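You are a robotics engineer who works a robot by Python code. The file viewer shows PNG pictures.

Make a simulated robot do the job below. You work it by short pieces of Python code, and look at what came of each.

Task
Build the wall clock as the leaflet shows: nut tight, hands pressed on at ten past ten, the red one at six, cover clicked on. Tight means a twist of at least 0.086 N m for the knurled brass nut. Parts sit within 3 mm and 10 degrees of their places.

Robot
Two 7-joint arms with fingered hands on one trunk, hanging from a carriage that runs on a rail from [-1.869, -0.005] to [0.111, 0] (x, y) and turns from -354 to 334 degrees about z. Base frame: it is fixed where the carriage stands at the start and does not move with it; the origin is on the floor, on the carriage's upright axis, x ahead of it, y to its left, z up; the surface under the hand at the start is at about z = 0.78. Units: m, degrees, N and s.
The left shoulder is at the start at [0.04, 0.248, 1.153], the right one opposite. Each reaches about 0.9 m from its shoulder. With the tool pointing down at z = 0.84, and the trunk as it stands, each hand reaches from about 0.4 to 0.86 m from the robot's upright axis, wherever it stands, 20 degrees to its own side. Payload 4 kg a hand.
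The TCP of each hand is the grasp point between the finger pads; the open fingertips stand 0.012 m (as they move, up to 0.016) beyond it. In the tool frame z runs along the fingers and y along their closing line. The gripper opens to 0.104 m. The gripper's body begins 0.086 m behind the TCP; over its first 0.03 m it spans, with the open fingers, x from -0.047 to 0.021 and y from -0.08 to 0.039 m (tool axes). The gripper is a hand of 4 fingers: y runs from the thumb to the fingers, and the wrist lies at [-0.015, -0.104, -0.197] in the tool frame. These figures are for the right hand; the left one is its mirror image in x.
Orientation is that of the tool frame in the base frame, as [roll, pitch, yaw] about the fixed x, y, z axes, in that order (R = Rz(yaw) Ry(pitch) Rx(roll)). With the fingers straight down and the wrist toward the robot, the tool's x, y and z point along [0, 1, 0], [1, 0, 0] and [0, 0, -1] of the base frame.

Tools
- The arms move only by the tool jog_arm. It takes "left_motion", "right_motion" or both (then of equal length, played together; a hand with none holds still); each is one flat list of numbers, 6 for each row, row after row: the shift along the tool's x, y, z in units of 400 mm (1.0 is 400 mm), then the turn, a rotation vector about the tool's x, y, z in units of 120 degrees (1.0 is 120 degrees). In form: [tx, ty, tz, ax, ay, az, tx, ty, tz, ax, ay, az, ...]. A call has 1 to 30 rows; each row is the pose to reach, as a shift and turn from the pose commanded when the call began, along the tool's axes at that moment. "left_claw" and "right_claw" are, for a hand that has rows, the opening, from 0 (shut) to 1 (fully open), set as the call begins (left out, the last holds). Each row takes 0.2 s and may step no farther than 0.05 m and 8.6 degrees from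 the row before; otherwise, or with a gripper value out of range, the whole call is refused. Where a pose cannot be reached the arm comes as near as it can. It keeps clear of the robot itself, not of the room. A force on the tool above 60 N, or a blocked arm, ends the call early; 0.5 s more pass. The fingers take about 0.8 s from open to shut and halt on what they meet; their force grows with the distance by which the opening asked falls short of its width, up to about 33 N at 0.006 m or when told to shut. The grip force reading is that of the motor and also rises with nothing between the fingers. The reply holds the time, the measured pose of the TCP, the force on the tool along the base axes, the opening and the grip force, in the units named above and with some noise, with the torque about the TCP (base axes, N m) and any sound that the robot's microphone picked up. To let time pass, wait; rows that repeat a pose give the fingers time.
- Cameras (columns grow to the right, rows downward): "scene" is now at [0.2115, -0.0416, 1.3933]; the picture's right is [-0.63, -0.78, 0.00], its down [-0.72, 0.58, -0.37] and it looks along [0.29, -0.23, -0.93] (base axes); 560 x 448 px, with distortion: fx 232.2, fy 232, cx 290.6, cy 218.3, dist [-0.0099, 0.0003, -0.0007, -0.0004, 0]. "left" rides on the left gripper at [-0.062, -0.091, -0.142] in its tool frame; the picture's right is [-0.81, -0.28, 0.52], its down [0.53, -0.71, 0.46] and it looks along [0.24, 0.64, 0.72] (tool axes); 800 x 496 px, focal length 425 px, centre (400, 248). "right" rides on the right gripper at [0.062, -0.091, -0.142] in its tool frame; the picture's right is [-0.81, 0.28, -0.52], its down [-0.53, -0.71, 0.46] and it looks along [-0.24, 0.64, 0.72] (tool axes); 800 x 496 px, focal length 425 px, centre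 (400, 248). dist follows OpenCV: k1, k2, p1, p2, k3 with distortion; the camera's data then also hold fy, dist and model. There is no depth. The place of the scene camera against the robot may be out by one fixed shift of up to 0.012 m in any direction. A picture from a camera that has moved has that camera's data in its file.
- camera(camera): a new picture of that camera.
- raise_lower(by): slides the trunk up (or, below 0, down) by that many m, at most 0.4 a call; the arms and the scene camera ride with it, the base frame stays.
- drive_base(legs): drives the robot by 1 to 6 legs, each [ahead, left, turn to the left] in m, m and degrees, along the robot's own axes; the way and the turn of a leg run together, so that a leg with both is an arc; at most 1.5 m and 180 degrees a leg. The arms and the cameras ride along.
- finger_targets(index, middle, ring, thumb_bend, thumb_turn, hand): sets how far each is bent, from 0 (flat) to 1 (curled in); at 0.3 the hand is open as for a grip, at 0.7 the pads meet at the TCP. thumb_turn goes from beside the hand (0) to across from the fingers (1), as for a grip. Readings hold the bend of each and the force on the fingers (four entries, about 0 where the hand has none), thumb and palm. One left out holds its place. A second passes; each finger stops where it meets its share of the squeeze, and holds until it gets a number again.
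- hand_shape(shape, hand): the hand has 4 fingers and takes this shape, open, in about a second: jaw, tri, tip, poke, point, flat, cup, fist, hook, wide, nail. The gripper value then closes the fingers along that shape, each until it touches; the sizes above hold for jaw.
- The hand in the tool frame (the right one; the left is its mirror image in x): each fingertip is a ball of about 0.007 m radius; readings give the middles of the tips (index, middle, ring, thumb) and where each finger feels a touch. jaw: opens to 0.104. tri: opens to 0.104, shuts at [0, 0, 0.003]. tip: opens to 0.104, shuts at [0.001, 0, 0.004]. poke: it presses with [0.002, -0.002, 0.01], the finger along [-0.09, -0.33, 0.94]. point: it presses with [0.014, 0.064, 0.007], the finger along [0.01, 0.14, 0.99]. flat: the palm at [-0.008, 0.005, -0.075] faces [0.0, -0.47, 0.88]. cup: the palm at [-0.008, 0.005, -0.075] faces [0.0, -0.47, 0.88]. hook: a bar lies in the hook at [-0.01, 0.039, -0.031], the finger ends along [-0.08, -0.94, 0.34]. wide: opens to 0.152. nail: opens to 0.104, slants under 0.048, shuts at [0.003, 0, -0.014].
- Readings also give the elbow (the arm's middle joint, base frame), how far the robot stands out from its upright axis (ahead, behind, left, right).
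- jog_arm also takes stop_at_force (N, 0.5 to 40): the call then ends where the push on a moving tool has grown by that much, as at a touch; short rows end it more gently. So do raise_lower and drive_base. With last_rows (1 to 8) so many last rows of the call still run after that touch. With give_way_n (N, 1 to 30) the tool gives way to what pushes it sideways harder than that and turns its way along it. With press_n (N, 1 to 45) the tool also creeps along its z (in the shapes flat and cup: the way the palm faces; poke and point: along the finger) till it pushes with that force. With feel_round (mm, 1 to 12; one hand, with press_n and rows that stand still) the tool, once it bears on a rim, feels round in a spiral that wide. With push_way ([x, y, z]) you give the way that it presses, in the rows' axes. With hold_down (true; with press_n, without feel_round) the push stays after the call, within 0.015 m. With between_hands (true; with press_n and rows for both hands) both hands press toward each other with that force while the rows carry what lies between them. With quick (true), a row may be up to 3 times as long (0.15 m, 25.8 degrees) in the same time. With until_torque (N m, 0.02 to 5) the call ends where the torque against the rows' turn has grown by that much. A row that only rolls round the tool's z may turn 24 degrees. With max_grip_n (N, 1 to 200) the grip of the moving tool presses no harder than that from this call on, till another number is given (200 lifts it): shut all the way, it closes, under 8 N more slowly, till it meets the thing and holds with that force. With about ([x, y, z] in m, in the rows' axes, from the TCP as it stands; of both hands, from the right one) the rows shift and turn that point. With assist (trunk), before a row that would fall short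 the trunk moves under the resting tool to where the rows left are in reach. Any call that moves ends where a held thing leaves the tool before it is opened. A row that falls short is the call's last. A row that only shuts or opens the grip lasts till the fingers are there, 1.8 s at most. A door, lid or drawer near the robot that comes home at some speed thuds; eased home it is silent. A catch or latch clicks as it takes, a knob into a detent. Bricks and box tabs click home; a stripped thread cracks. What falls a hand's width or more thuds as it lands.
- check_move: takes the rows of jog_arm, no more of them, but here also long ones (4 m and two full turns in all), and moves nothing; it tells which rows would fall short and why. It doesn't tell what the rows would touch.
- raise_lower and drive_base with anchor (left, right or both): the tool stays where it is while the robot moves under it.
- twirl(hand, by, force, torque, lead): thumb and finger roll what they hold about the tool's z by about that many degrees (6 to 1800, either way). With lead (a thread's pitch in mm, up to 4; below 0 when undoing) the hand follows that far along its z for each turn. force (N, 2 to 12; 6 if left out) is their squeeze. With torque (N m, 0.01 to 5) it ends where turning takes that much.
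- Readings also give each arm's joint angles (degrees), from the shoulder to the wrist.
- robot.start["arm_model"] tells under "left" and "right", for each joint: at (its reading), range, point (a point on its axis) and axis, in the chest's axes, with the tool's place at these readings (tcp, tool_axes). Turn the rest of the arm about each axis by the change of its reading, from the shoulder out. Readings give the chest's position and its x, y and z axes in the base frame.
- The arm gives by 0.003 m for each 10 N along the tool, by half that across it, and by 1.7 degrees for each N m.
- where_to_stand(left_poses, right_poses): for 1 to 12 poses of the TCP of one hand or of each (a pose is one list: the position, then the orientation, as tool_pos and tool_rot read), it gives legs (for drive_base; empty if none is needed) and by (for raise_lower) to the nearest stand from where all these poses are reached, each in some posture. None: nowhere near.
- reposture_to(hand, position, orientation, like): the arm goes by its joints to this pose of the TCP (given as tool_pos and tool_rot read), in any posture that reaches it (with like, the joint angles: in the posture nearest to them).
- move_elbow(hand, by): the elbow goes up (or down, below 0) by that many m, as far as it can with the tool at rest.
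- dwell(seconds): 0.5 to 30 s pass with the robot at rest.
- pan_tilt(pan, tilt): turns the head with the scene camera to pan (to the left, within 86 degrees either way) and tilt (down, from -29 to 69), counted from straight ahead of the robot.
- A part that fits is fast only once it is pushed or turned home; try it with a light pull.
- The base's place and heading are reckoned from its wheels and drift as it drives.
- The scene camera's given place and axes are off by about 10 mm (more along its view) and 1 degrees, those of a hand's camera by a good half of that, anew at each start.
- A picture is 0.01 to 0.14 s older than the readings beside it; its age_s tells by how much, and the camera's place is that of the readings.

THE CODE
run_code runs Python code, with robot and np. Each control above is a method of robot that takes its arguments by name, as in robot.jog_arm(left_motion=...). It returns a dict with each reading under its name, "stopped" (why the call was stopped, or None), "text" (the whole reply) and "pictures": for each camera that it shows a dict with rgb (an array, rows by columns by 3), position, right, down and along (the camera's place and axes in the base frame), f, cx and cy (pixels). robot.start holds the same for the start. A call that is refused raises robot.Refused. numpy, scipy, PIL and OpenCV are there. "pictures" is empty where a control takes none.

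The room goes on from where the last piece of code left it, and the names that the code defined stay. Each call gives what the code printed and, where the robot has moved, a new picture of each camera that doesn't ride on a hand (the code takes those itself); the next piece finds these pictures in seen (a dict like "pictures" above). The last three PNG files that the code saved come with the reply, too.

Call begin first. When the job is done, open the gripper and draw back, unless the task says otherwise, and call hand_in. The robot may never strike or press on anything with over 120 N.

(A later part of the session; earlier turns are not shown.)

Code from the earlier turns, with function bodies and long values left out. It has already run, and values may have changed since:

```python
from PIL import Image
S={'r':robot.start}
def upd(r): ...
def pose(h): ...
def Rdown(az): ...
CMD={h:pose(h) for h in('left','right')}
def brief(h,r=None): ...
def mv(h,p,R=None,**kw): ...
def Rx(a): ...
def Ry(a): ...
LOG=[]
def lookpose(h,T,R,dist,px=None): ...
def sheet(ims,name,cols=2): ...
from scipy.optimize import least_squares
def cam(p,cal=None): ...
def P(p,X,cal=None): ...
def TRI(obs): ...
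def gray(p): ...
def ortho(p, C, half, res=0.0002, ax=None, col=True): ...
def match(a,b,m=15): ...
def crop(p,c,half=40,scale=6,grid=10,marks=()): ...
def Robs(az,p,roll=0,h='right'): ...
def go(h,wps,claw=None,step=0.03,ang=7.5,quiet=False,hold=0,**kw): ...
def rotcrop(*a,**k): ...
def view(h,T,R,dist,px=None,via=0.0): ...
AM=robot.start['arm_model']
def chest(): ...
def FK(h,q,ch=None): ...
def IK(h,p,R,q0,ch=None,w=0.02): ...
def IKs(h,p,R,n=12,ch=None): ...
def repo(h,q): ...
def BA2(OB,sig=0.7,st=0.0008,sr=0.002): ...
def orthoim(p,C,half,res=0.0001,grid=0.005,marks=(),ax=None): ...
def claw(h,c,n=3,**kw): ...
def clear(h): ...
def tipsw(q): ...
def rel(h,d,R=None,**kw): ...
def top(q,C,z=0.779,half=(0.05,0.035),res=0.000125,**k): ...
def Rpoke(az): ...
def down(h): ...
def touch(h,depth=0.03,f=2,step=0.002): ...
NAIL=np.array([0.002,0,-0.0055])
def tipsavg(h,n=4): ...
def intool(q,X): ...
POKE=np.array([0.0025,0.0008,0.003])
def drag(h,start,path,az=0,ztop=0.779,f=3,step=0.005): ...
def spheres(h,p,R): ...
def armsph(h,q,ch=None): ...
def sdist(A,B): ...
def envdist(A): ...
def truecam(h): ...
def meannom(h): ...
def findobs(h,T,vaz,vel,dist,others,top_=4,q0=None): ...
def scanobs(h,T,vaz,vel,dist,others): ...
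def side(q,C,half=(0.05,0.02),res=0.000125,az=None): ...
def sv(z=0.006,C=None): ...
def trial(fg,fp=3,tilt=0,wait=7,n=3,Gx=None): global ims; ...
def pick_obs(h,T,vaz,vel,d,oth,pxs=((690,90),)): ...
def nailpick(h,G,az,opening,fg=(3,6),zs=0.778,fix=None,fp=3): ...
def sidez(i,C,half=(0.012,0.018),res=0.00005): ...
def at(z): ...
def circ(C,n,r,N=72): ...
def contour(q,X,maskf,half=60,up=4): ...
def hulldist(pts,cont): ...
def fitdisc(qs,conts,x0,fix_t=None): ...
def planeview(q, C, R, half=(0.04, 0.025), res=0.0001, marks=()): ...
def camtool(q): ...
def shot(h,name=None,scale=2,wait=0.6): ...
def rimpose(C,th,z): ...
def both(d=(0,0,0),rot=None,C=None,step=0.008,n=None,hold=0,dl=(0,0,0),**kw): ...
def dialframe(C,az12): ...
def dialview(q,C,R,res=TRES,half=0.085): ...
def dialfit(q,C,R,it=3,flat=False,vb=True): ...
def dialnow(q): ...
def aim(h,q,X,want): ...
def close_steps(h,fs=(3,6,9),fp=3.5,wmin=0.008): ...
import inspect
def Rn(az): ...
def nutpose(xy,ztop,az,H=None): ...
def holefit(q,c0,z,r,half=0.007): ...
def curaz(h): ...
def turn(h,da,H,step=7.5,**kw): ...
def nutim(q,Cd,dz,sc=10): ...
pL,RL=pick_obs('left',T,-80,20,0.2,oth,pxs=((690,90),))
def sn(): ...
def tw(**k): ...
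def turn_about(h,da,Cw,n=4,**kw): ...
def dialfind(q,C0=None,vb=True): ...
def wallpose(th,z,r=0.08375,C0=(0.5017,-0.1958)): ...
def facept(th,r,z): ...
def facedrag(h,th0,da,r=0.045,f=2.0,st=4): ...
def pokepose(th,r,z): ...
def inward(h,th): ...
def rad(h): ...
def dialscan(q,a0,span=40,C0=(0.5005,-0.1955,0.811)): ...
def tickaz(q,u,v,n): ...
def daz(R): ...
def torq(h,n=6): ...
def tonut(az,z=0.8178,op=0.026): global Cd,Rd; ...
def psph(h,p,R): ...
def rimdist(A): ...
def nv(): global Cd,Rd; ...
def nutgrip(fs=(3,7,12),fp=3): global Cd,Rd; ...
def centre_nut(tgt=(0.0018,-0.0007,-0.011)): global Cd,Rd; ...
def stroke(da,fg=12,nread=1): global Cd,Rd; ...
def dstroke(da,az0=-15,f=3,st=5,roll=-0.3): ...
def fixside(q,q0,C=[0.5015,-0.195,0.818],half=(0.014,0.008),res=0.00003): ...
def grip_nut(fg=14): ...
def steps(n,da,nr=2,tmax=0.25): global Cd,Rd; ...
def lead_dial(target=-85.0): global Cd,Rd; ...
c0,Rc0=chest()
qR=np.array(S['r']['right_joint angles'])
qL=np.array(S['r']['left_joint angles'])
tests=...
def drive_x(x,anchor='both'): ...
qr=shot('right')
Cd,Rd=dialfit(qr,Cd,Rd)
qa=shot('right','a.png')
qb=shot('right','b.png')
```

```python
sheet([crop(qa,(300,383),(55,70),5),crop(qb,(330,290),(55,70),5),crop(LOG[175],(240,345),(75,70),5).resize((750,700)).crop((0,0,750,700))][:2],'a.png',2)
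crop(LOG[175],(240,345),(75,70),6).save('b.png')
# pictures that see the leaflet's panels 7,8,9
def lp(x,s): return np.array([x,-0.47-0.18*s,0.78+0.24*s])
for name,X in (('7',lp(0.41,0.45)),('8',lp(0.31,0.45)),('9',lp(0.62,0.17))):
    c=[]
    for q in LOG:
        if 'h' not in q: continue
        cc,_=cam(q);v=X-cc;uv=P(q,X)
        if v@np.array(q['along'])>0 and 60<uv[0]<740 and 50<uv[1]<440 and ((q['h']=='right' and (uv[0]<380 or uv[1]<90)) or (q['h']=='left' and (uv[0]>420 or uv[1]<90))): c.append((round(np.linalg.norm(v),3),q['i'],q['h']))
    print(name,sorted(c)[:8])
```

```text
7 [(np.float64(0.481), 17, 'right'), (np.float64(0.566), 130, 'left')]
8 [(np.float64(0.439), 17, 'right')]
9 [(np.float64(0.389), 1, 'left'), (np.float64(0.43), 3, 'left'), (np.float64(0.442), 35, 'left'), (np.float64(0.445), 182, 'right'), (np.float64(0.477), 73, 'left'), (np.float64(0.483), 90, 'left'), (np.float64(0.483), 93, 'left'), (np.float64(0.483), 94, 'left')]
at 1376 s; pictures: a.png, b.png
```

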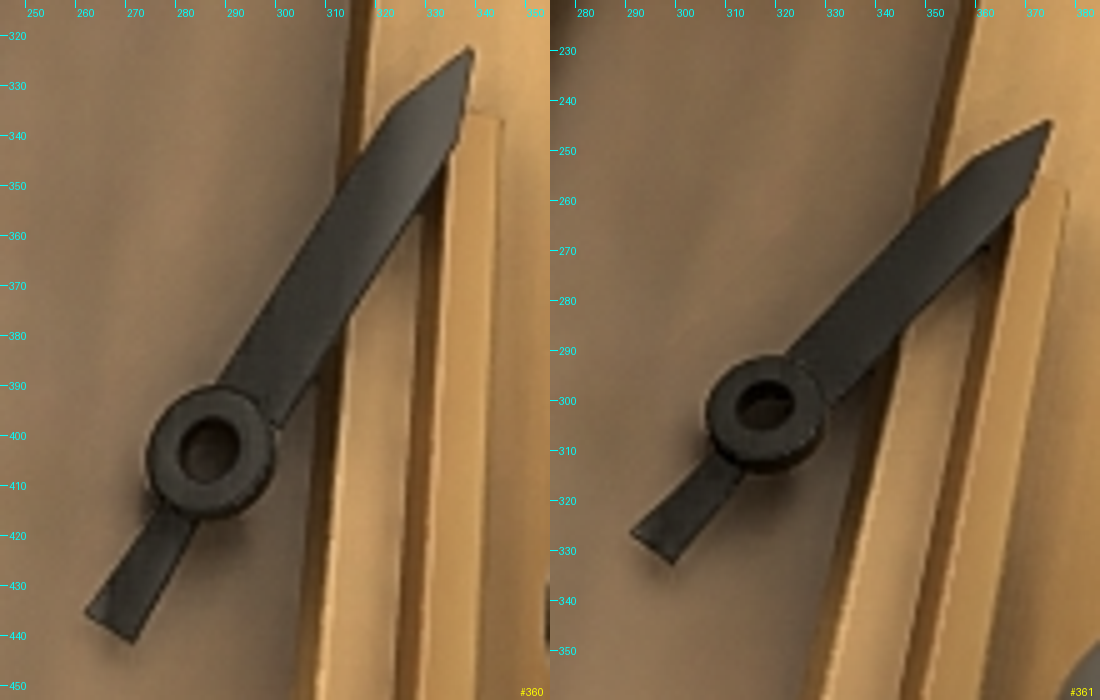

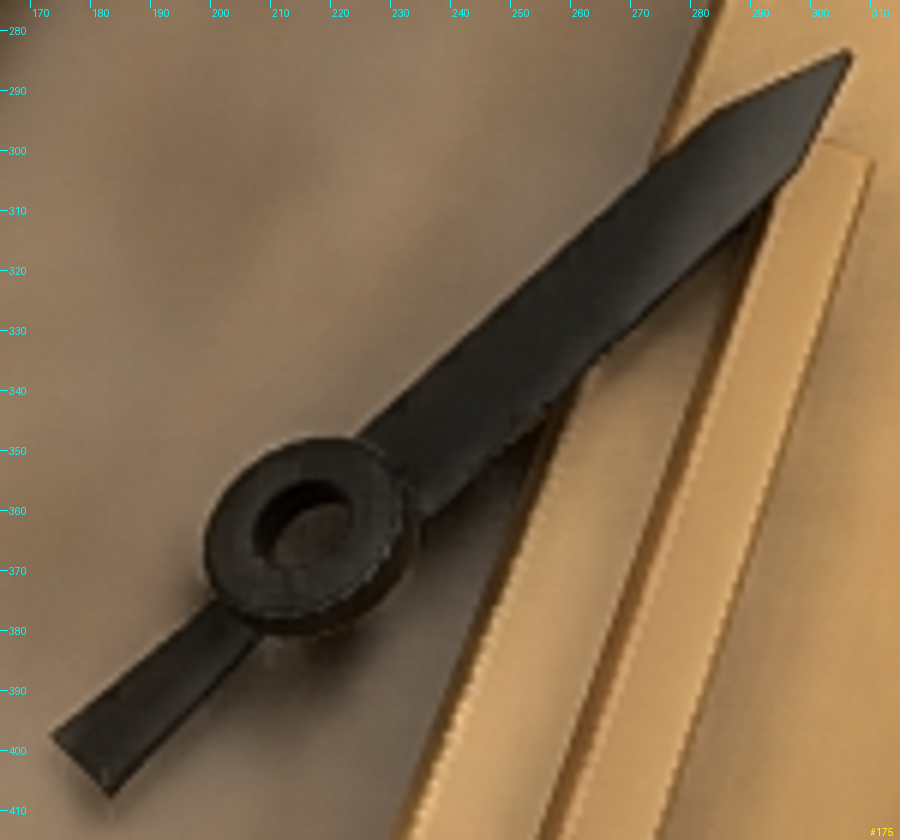

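```python
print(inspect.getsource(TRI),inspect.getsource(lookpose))
obs={'tip':[(339.0,322.4),(375.0,244.2),(306.7,283.7)],'A':[(262.0,435.4),(291.0,326.8),(173.7,397.7)],'B':[(271.6,441.4),(299.4,333.0),(183.3,407.7)],'hole':[(287.0,403.0),(318.0,301.0),(215.5,362.3)],'sL':[(323.6,334.0),(359.4,251.6),(283.8,293.8)],'sR':[(336.4,340.0),(370.6,259.6),(297.8,303.0)]}
HP={}
for k,v in obs.items():
    s=least_squares(lambda X:np.concatenate([P(q,X)-np.array(u_) for q,u_ in zip((qa,qb,LOG[175]),v)]),[0.45,-0.32,0.785],x_scale=0.001);HP[k]=s.x;print(k,s.x,np.abs(s.fun).max().round(1))
ims=[]
mv('right',[0.44,-0.36,0.90],Rdown(-30),step=0.025,quiet=True)
mv('right',[0.36,-0.42,0.93],Rdown(-62)@Rx(-10),step=0.025);clear('right')
q7=shot('right','a.png')
```

```text
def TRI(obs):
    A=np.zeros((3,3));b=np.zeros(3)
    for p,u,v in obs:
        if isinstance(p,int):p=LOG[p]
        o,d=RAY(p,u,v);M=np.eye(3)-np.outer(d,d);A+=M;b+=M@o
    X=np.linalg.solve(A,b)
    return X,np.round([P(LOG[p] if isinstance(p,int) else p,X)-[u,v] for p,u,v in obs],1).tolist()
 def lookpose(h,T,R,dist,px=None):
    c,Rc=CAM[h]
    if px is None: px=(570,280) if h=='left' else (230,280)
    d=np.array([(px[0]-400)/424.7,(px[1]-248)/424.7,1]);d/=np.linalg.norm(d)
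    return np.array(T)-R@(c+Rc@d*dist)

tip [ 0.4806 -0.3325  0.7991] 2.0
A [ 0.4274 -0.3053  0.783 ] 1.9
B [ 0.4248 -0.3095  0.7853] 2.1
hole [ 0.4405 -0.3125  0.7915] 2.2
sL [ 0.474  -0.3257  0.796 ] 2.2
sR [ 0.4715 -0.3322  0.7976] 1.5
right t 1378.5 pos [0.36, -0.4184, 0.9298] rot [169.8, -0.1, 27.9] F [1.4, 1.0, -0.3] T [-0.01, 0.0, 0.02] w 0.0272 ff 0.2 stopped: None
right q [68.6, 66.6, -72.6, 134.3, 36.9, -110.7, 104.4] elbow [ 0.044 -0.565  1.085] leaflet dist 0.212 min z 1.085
at 1379 s; pictures: scene, a.png
```

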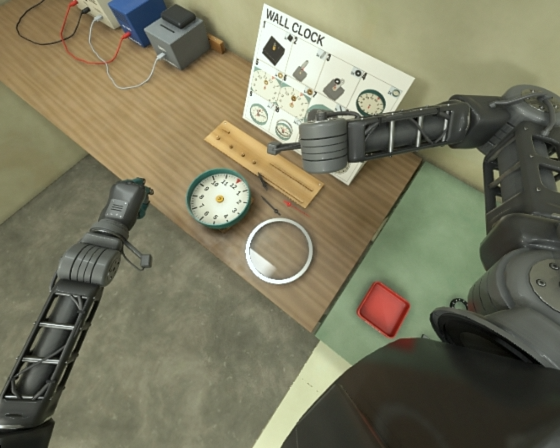

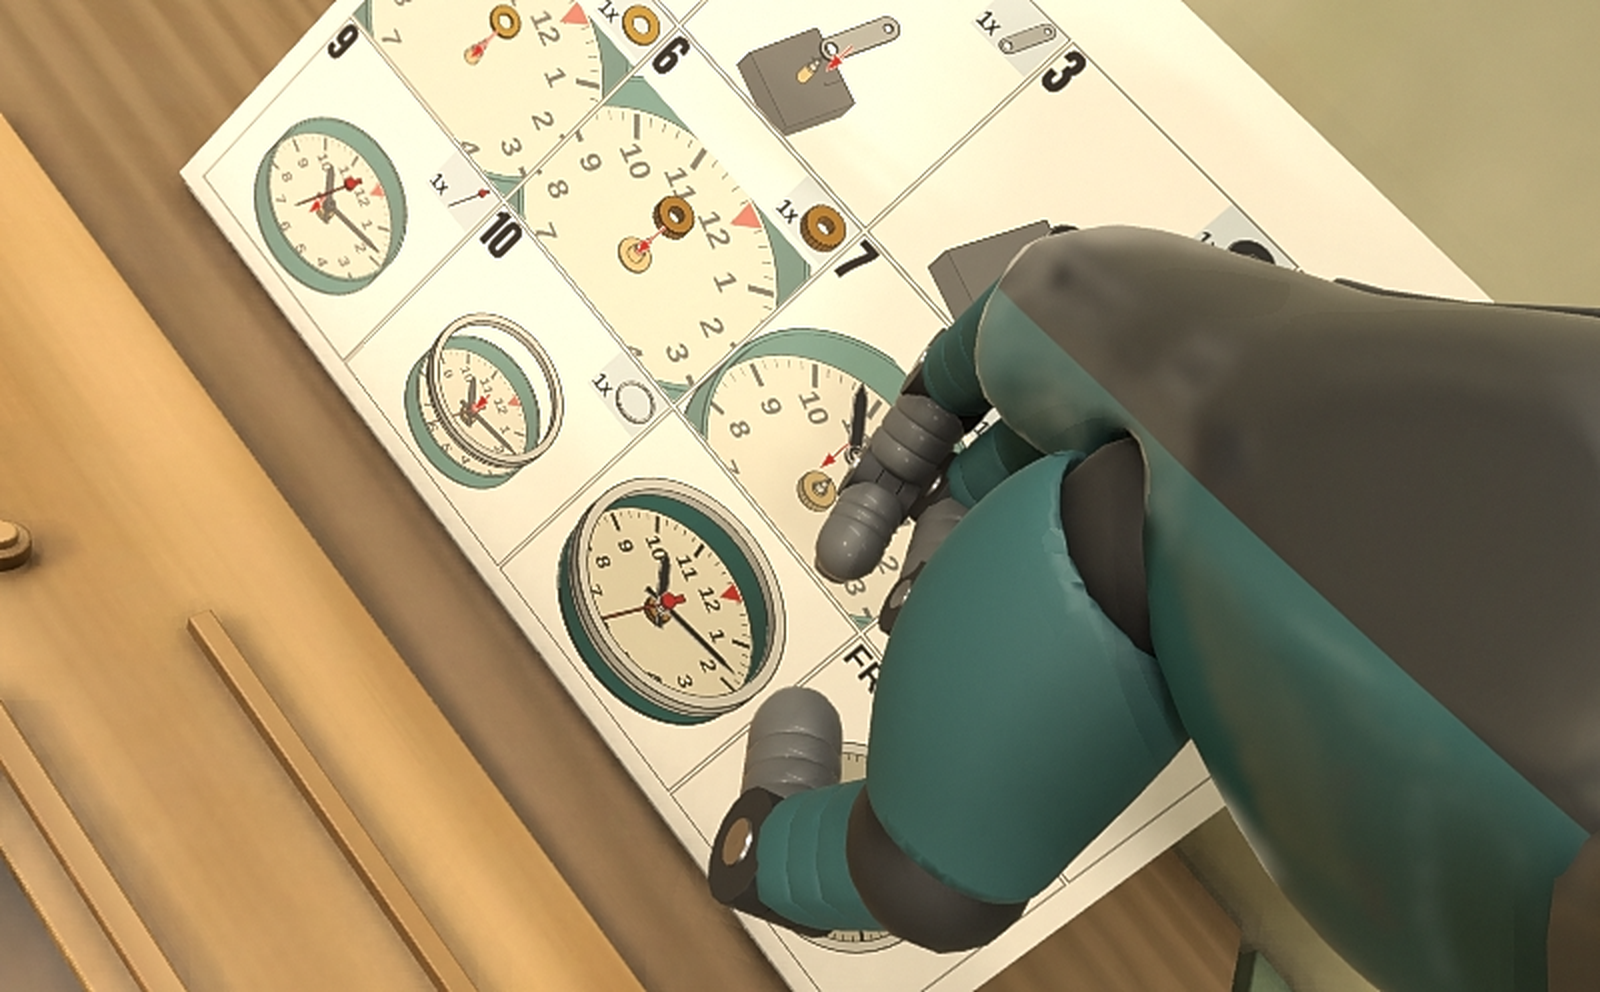

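```python
qR=np.array(S['r']['right_joint angles'])
best=[]
for az in (-40,-55,-70,-85):
  for tl in (-10,0,10,20):
    for rl in (-30,-15,0,15):
      R=Rdown(az)@Rx(tl)@Ry(rl)
      for px in ((250,150),(200,250),(330,120)):
        p=lookpose('right',lp(0.36,0.47),R,0.24,px);A=spheres('right',p,R);d=envdist(A)
        if d>0.03:
            q,e=IK('right',p,R,qR,w=0.3)
            if e<1 and q[3]<136 and abs(q[5])<108 and q[1]<80 and envdist(armsph('right',q))>0.05: best.append((np.abs(q-qR).max(),d,az,tl,rl,px,p,R,q))
best.sort(key=lambda x:x[0])
for b in best[:5]:print(round(b[0]),round(b[1],3),b[2:6],b[6].round(3),b[8].round())
```

```text
at 1379 s; pictures: none, as the robot has not moved
```

```python
mv('right',[0.315,-0.43,0.945],Rdown(-62)@Rx(-2)@Ry(-12),step=0.02);clear('right')
q8=shot('right')
Image.fromarray(q8['rgb']).resize((1600,992),Image.LANCZOS).save('a.png')
sheet([crop(q7,(330,302),(35,35),10),crop(q7,(170,100),(35,35),10),crop(q7,(232,98),(17,17),20)],'b.png',3)
```

```text
right t 1380.2 pos [0.3151, -0.4288, 0.9461] rot [177.9, 11.9, 27.5] F [0.5, 0.8, 0.6] T [0.01, 0.02, -0.01] w 0.0272 ff 0.0 stopped: None
right q [85.2, 69.4, -83.1, 133.2, 55.2, -115.5, 99.5] elbow [ 0.038 -0.569  1.119] leaflet dist 0.226 min z 1.119
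at 1381 s; pictures: scene, a.png
```

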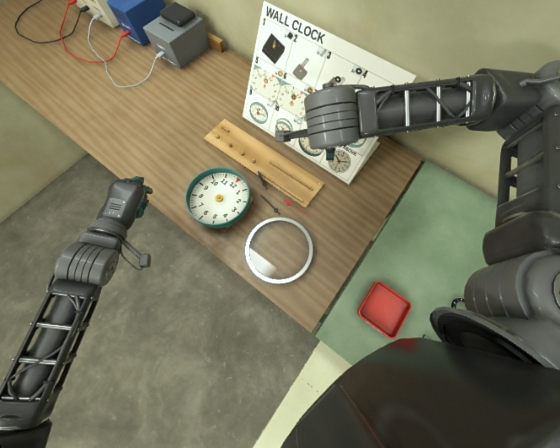

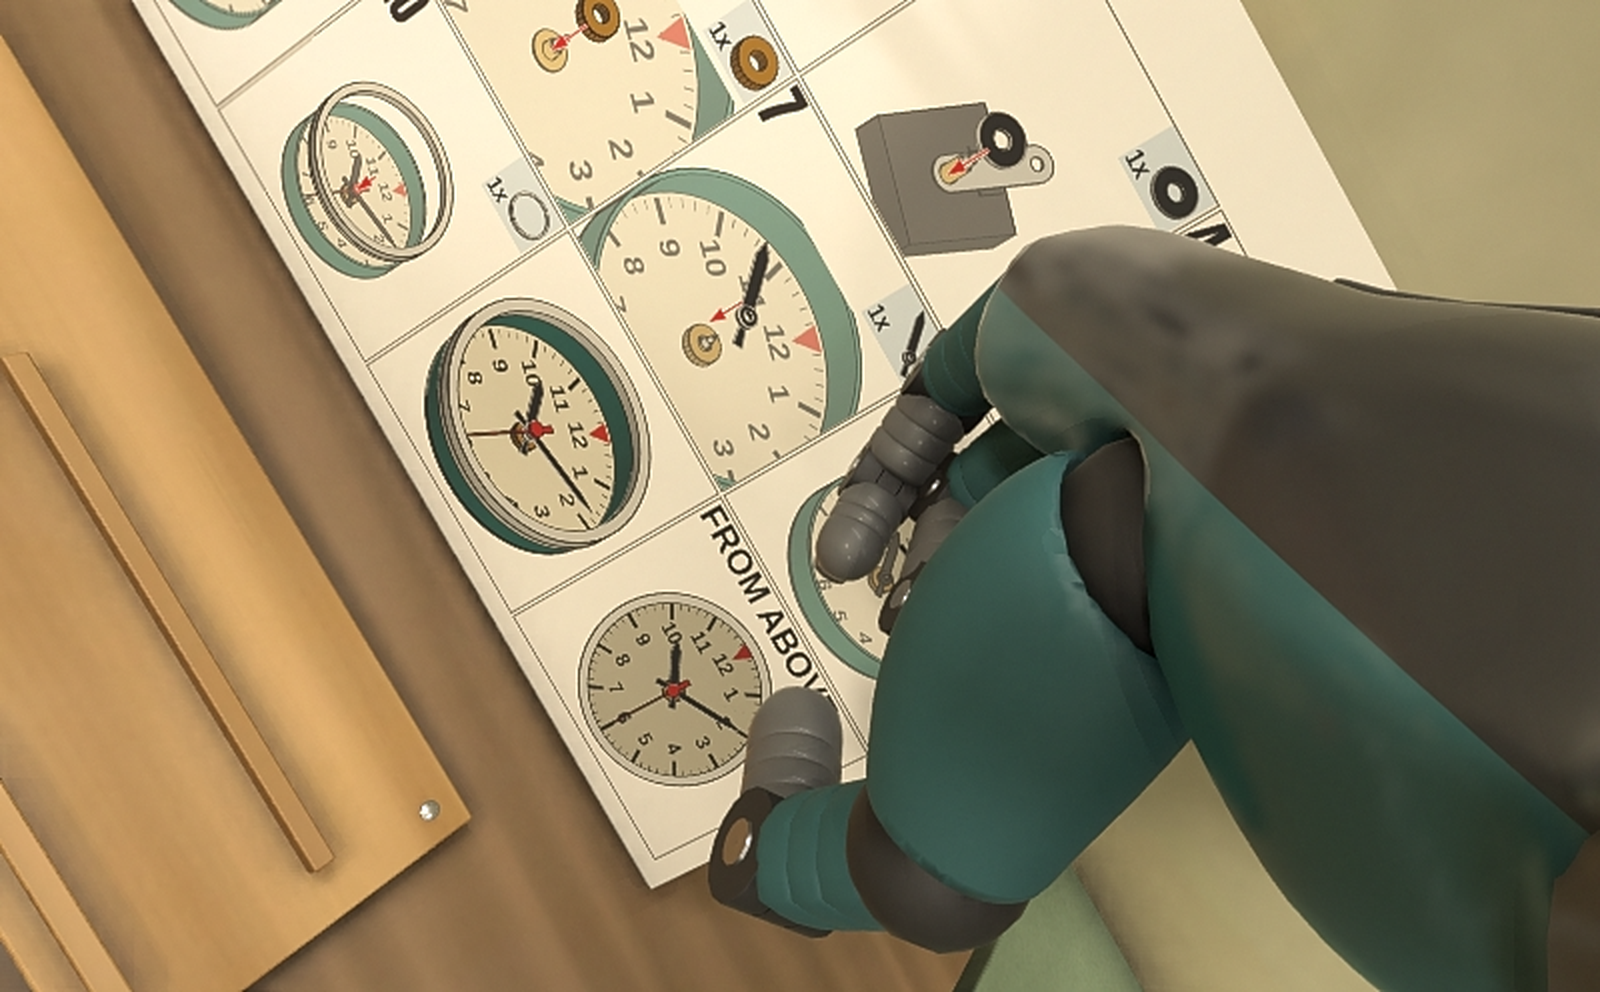

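```python
sheet([crop(q8,(368,152),(32,32),10),crop(q8,(265,215),(32,32),10),crop(q7,(168,100),(32,32),10),crop(q8,(337,345),(32,32),10)],'b.png',2)
```

```text
at 1381 s; pictures: b.png
```

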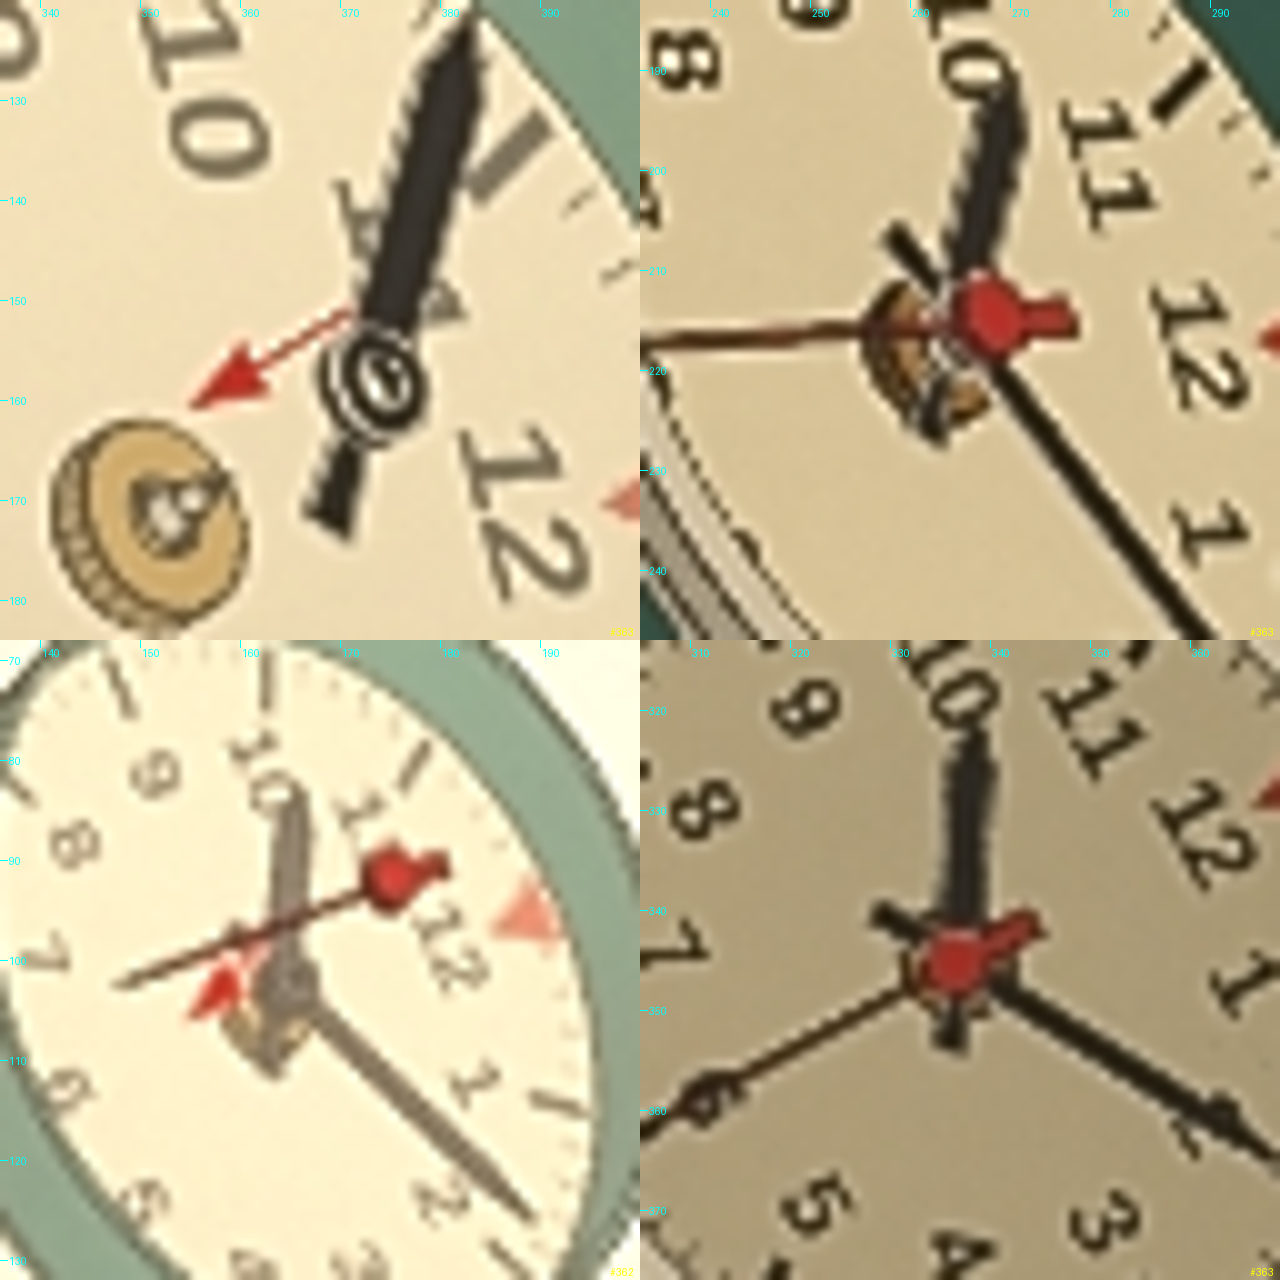

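```python
mv('right',[0.42,-0.36,0.89],Rdown(-25),step=0.025,quiet=True)
upd(robot.hand_shape(shape='poke',hand='right'))
RP=Rpoke(-12);Hh=np.array([0.4400,-0.3128,0.7875])
mv('right',Hh+[0,0,0.007+0.03]-RP@POKE,RP,step=0.02,quiet=True)
mv('right',Hh+[0,0,0.007+0.012]-RP@POKE,RP,step=0.01);clear('right')
qa=shot('right','a.png')
top(qa,Hh,z=0.7875,half=(0.05,0.035)).save('b.png')
print(tipsw(qa)[0])
```

```text
right t 1387.0 pos [0.4389, -0.3125, 0.8098] rot [162.0, 0.1, 78.0] F [0.2, 0.2, -0.1] T [0.0, -0.01, 0.02] w 0.0001 ff 0.0 stopped: None
right q [66.4, 62.6, -94.6, 127.2, 8.3, -63.4, 87.7] elbow [ 0.06  -0.555  1.058] leaflet dist 0.183 min z 0.965
[ 0.4407 -0.3133  0.8062]
at 1388 s; pictures: scene, a.png, b.png
```

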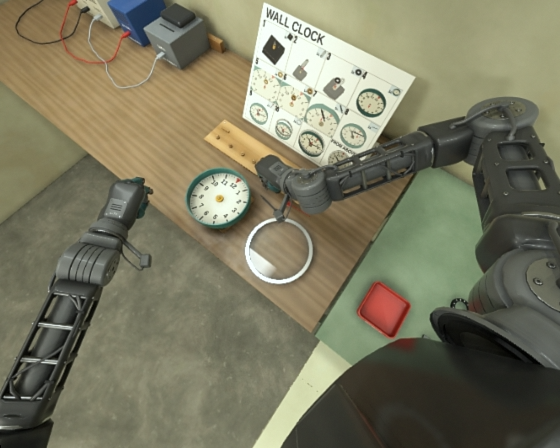

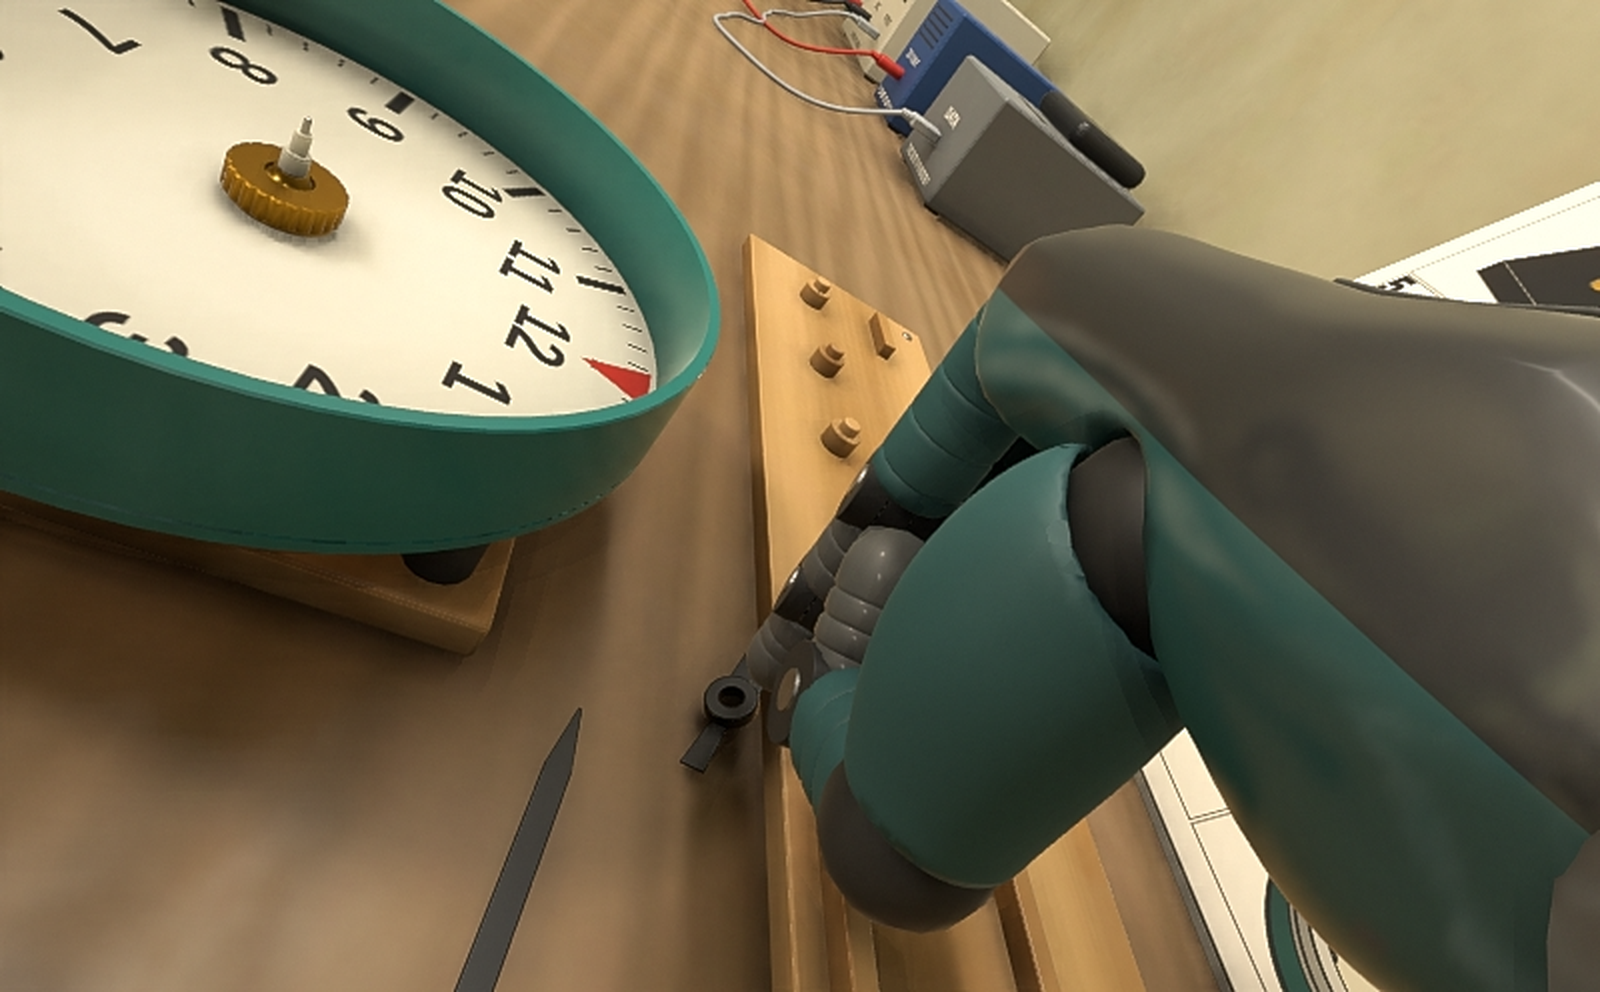

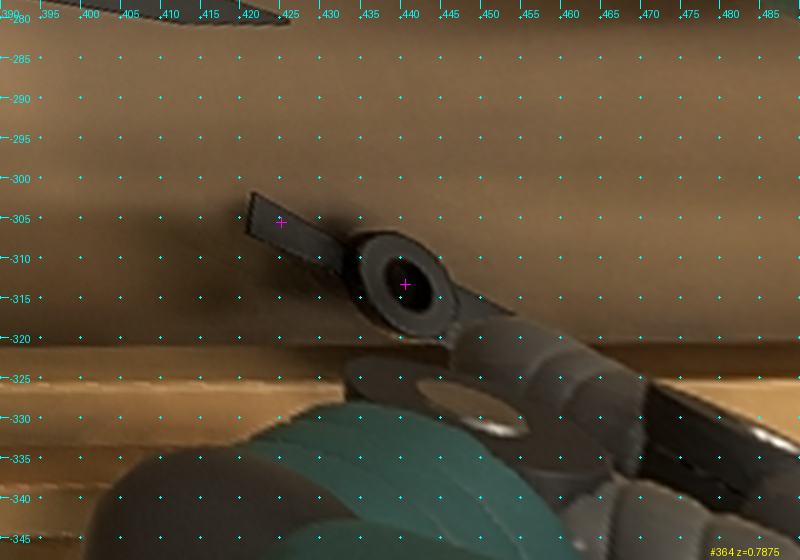

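```python
touch('right',0.02,f=2.2,step=0.0015)
r=go('right',[CMD['right']],hold=2,press_n=2,push_way=down('right'));print(r['right_finger forces'])
q1=shot('right',wait=0)
p0=CMD['right'][0]
r=go('right',[(p0+[-0.002,0.008,0],None),(p0+[-0.010,0.0155,0],None)],step=0.003,press_n=2,push_way=down('right'),hold=1)
q2=shot('right',wait=0)
rel('right',[0,0,0.01],step=0.004,quiet=True);rel('right',[0,-0.02,0.025],quiet=True)
q3=shot('right')
sheet([top(q,[0.44,-0.305],z=z,half=(0.05,0.03)) for q,z in ((q1,0.786),(q2,0.782),(q3,0.781))],'a.png',1)
```

```text
!! ["stopped in row 12 (right hand): the force on the tool changed by as much as was asked; the commanded pose now lies on the row's line, as far along as the tool got"]
right t 1390.5 pos [0.4393, -0.3147, 0.7963] rot [162.0, 0.1, 78.0] F [-0.9, 0.8, -0.2] T [0.01, 0.0, 0.02] w 0.0001 ff 0.1 stopped: True
right t 1391.5 pos [0.4397, -0.3145, 0.7941] rot [162.0, 0.1, 78.0] F [-0.1, 0.7, -0.1] T [0.01, 0.01, -0.03] w 0.0001 ff 0.0 stopped: None
[0.0, 0.0, 0.0, 0.0, 0.1, 0.0]
right t 1393.4 pos [0.4282, -0.2981, 0.7937] rot [162.0, 0.0, 78.0] F [0.4, -0.2, 2.4] T [-0.01, -0.01, 0.0] w 0.0001 ff 0.1 stopped: None
at 1396 s; pictures: scene, a.png
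```

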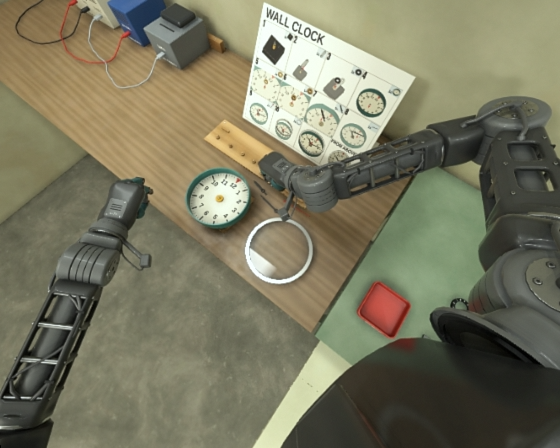

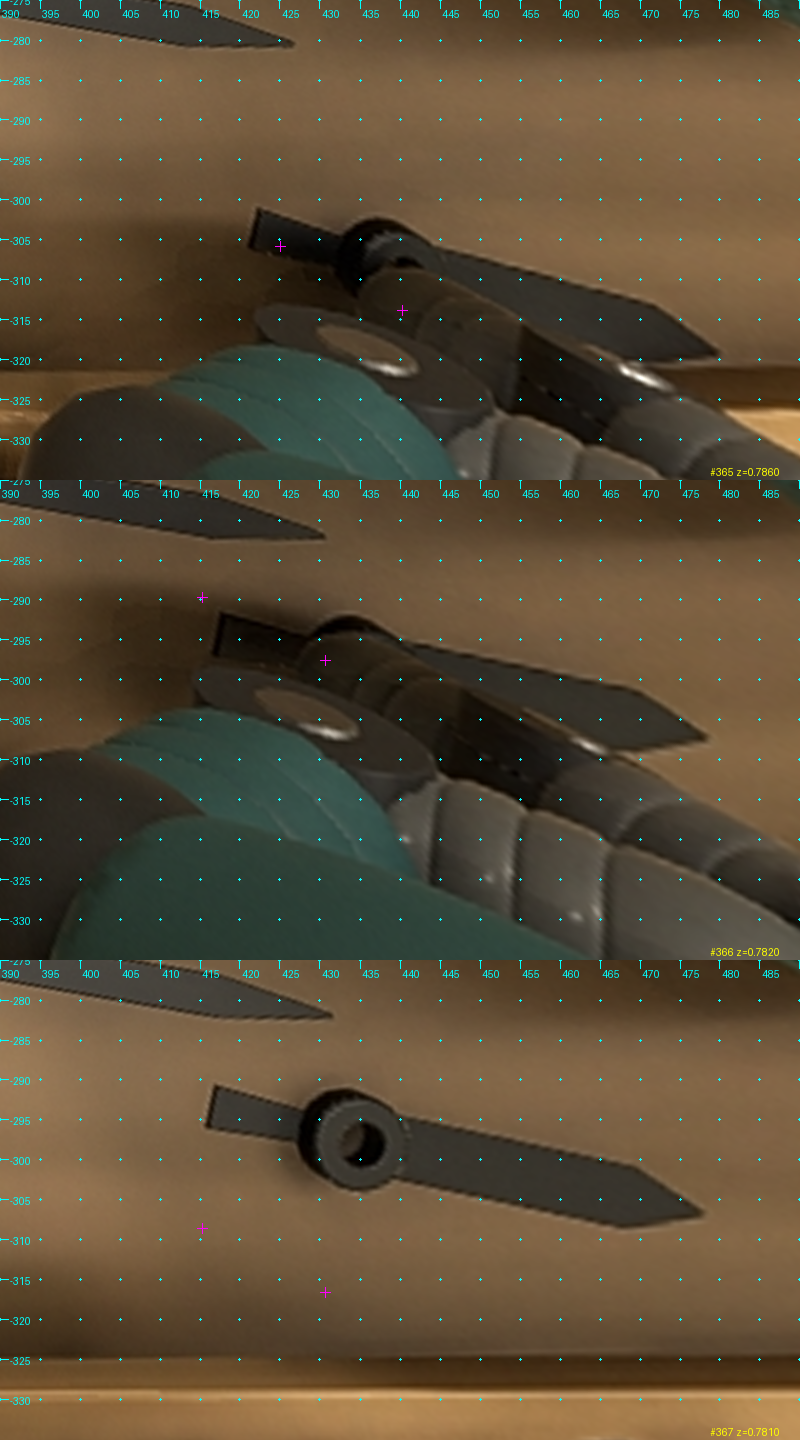

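```python
rel('right',[0,0,0.015],quiet=True)
upd(robot.hand_shape(shape='nail',hand='right'))
claw('right',0.015/0.104,n=3,max_grip_n=10)
CMD['right']=pose('right')
azh=-12.3;Gh=np.array([0.4345,-0.2979,0.7788]);Rg=Rn(azh)
mv('right',Gh+[0,-0.01,0.035]-Rg@NAIL,Rg,step=0.015,quiet=True)
qa=shot('right')
mv('right',Gh+[0,0,0.010]-Rg@NAIL,Rg,step=0.008)
qb=shot('right','b.png')
sheet([top(q,Gh,z=0.7817,half=(0.045,0.02),res=0.00008) for q in (qa,qb)],'a.png',1)
print(S['r']['right_fingertips'])
```

```text
right t 1403.0 pos [0.4306, -0.2991, 0.7847] rot [178.2, -0.4, 77.9] F [0.4, 0.2, 0.7] T [-0.03, 0.0, 0.01] w 0.0151 ff 0.1 stopped: None
[[0.0034, 0.0151, -0.0141], [-0.0096, -0.0042, -0.0474], [-0.0248, -0.0071, -0.0556], [0.0023, -0.0148, -0.0153]]
at 1404 s; pictures: scene, b.png, a.png
```

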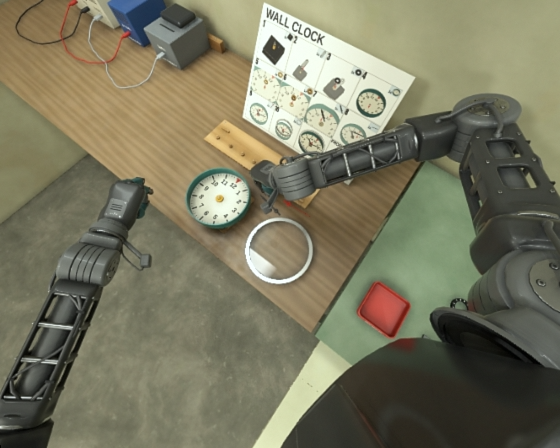

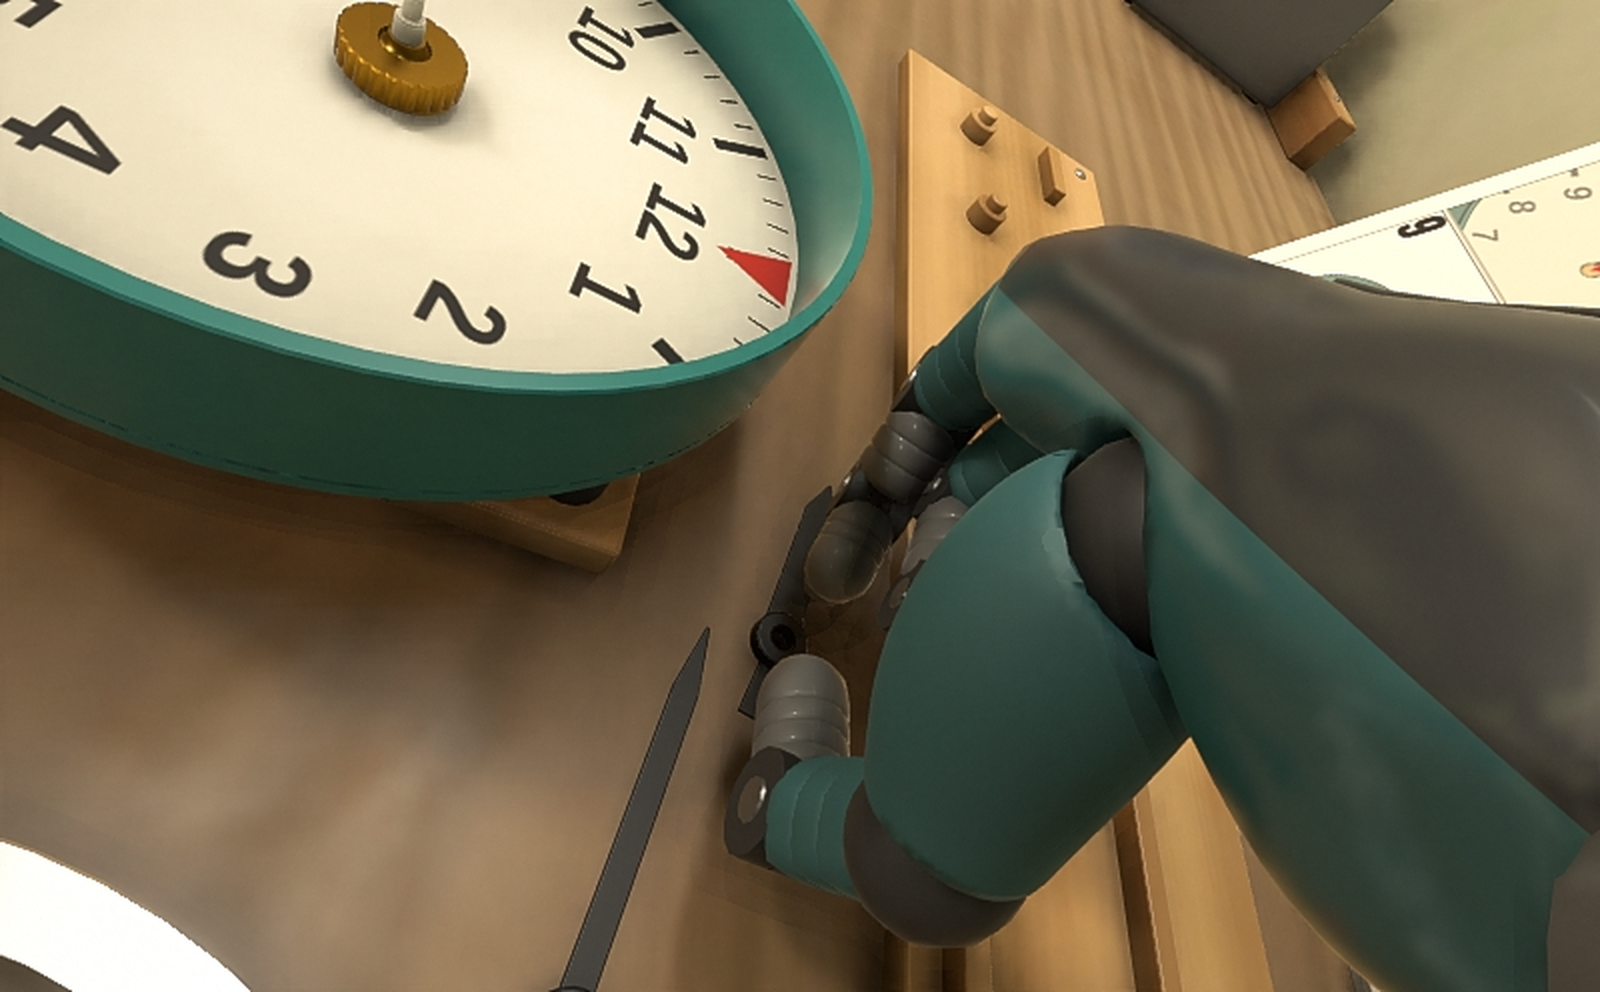

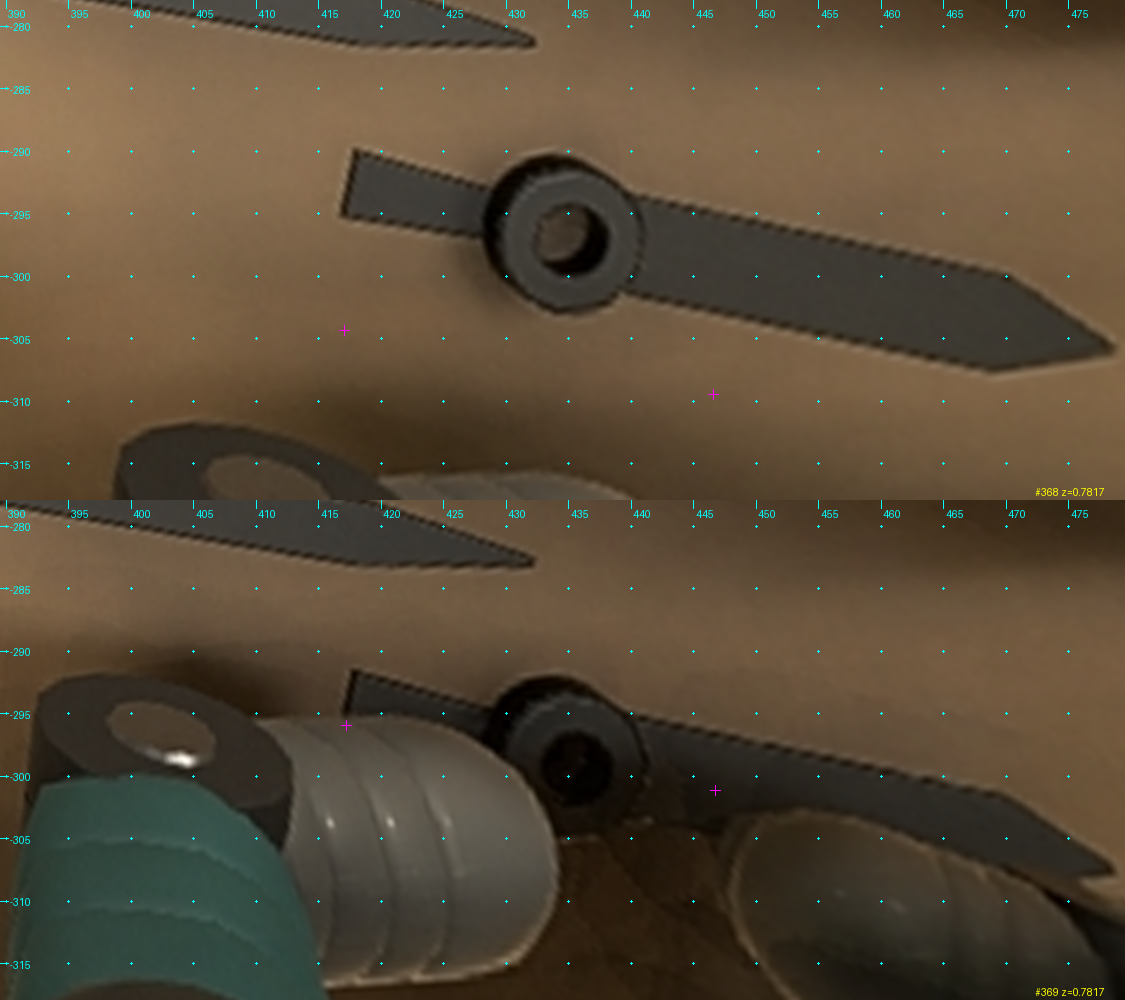

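```python
d=aim('right',qb,[0.4356,-0.2993,0.7817],(0.0027,-0.0003))
rel('right',d+[0,0,-0.004],step=0.004,quiet=True,hold=1)
qc=shot('right',wait=0.3)
top(qc,Gh,z=0.7817,half=(0.025,0.015),res=0.00005).save('a.png')
print(intool(qc,[0.4356,-0.2993,0.7817]))
```

```text
shift [ 3.5    -0.6868  0.    ]
[ 0.0021 -0.0012  0.0002]
at 1405 s; pictures: scene, a.png
```

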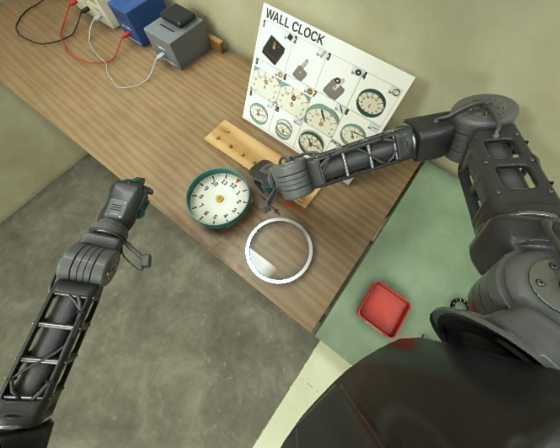

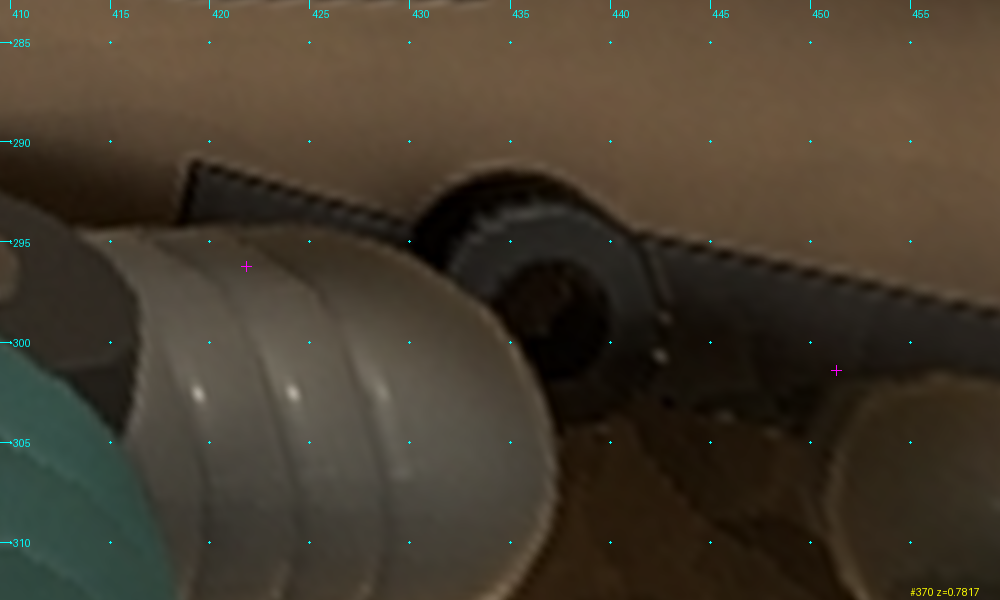

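```python
touch('right',0.009,f=2.5,step=0.0015)
r=go('right',[CMD['right']],hold=3,press_n=3,push_way=down('right'));print(r['right_finger forces'])
q0=shot('right',wait=0)
ok=close_steps('right',(3,6,9),3.0,0.002)
brief('right');q1=shot('right',wait=0)
if ok:
    rel('right',[0,0,0.006],step=0.003)
q2=shot('right',wait=0.3)
sheet([crop(q,(405,300),(50,65),5) for q in (q0,q1,q2)],'a.png',3)
print(S['r']['right_fingertips'],S['r']['right_finger forces'])
```

```text
!! ["stopped in row 6 (right hand): the force on the tool changed by as much as was asked; the commanded pose now lies on the row's line, as far along as the tool got"]
right t 1406.7 pos [0.4358, -0.3006, 0.7743] rot [178.3, -0.4, 77.9] F [0.8, 0.9, 0.6] T [-0.03, 0.0, 0.02] w 0.0156 ff 0.0 stopped: True
right t 1407.8 pos [0.4353, -0.3005, 0.7741] rot [178.3, -0.4, 77.9] F [-0.6, 0.1, 3.4] T [0.02, 0.02, 0.02] w 0.0156 ff 0.0 stopped: None
[0.2, 0.0, 0.0, 0.1, 3.8, 0.0]
w 0.0064 [3.3, 0.1, 0.1, 0.1, 3.6, 0.0]
w 0.0068 [5.4, 0.0, 0.0, 0.0, 6.1, 0.0]
w 0.0055 [8.1, 0.0, 0.0, 0.0, 9.0, 0.0]
right t 1413.2 pos [0.4352, -0.3028, 0.7743] rot [178.2, -0.4, 77.9] F [-0.8, -0.7, 3.5] T [0.01, 0.02, -0.04] w 0.0055 ff 8.9 stopped: None
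right t 1414.0 pos [0.4349, -0.3006, 0.7788] rot [178.2, -0.4, 77.9] F [0.1, 0.1, 0.3] T [0.03, -0.02, 0.02] w 0.0047 ff 9.0 stopped: None
[[0.0041, 0.0076, -0.0133], [-0.0087, -0.0038, -0.059], [-0.0249, -0.0046, -0.0657], [0.0029, -0.0129, -0.0159]] [6.8, 0.1, 0.0, 0.0, 7.1, 0.0]
at 1414 s; pictures: scene, a.png
```

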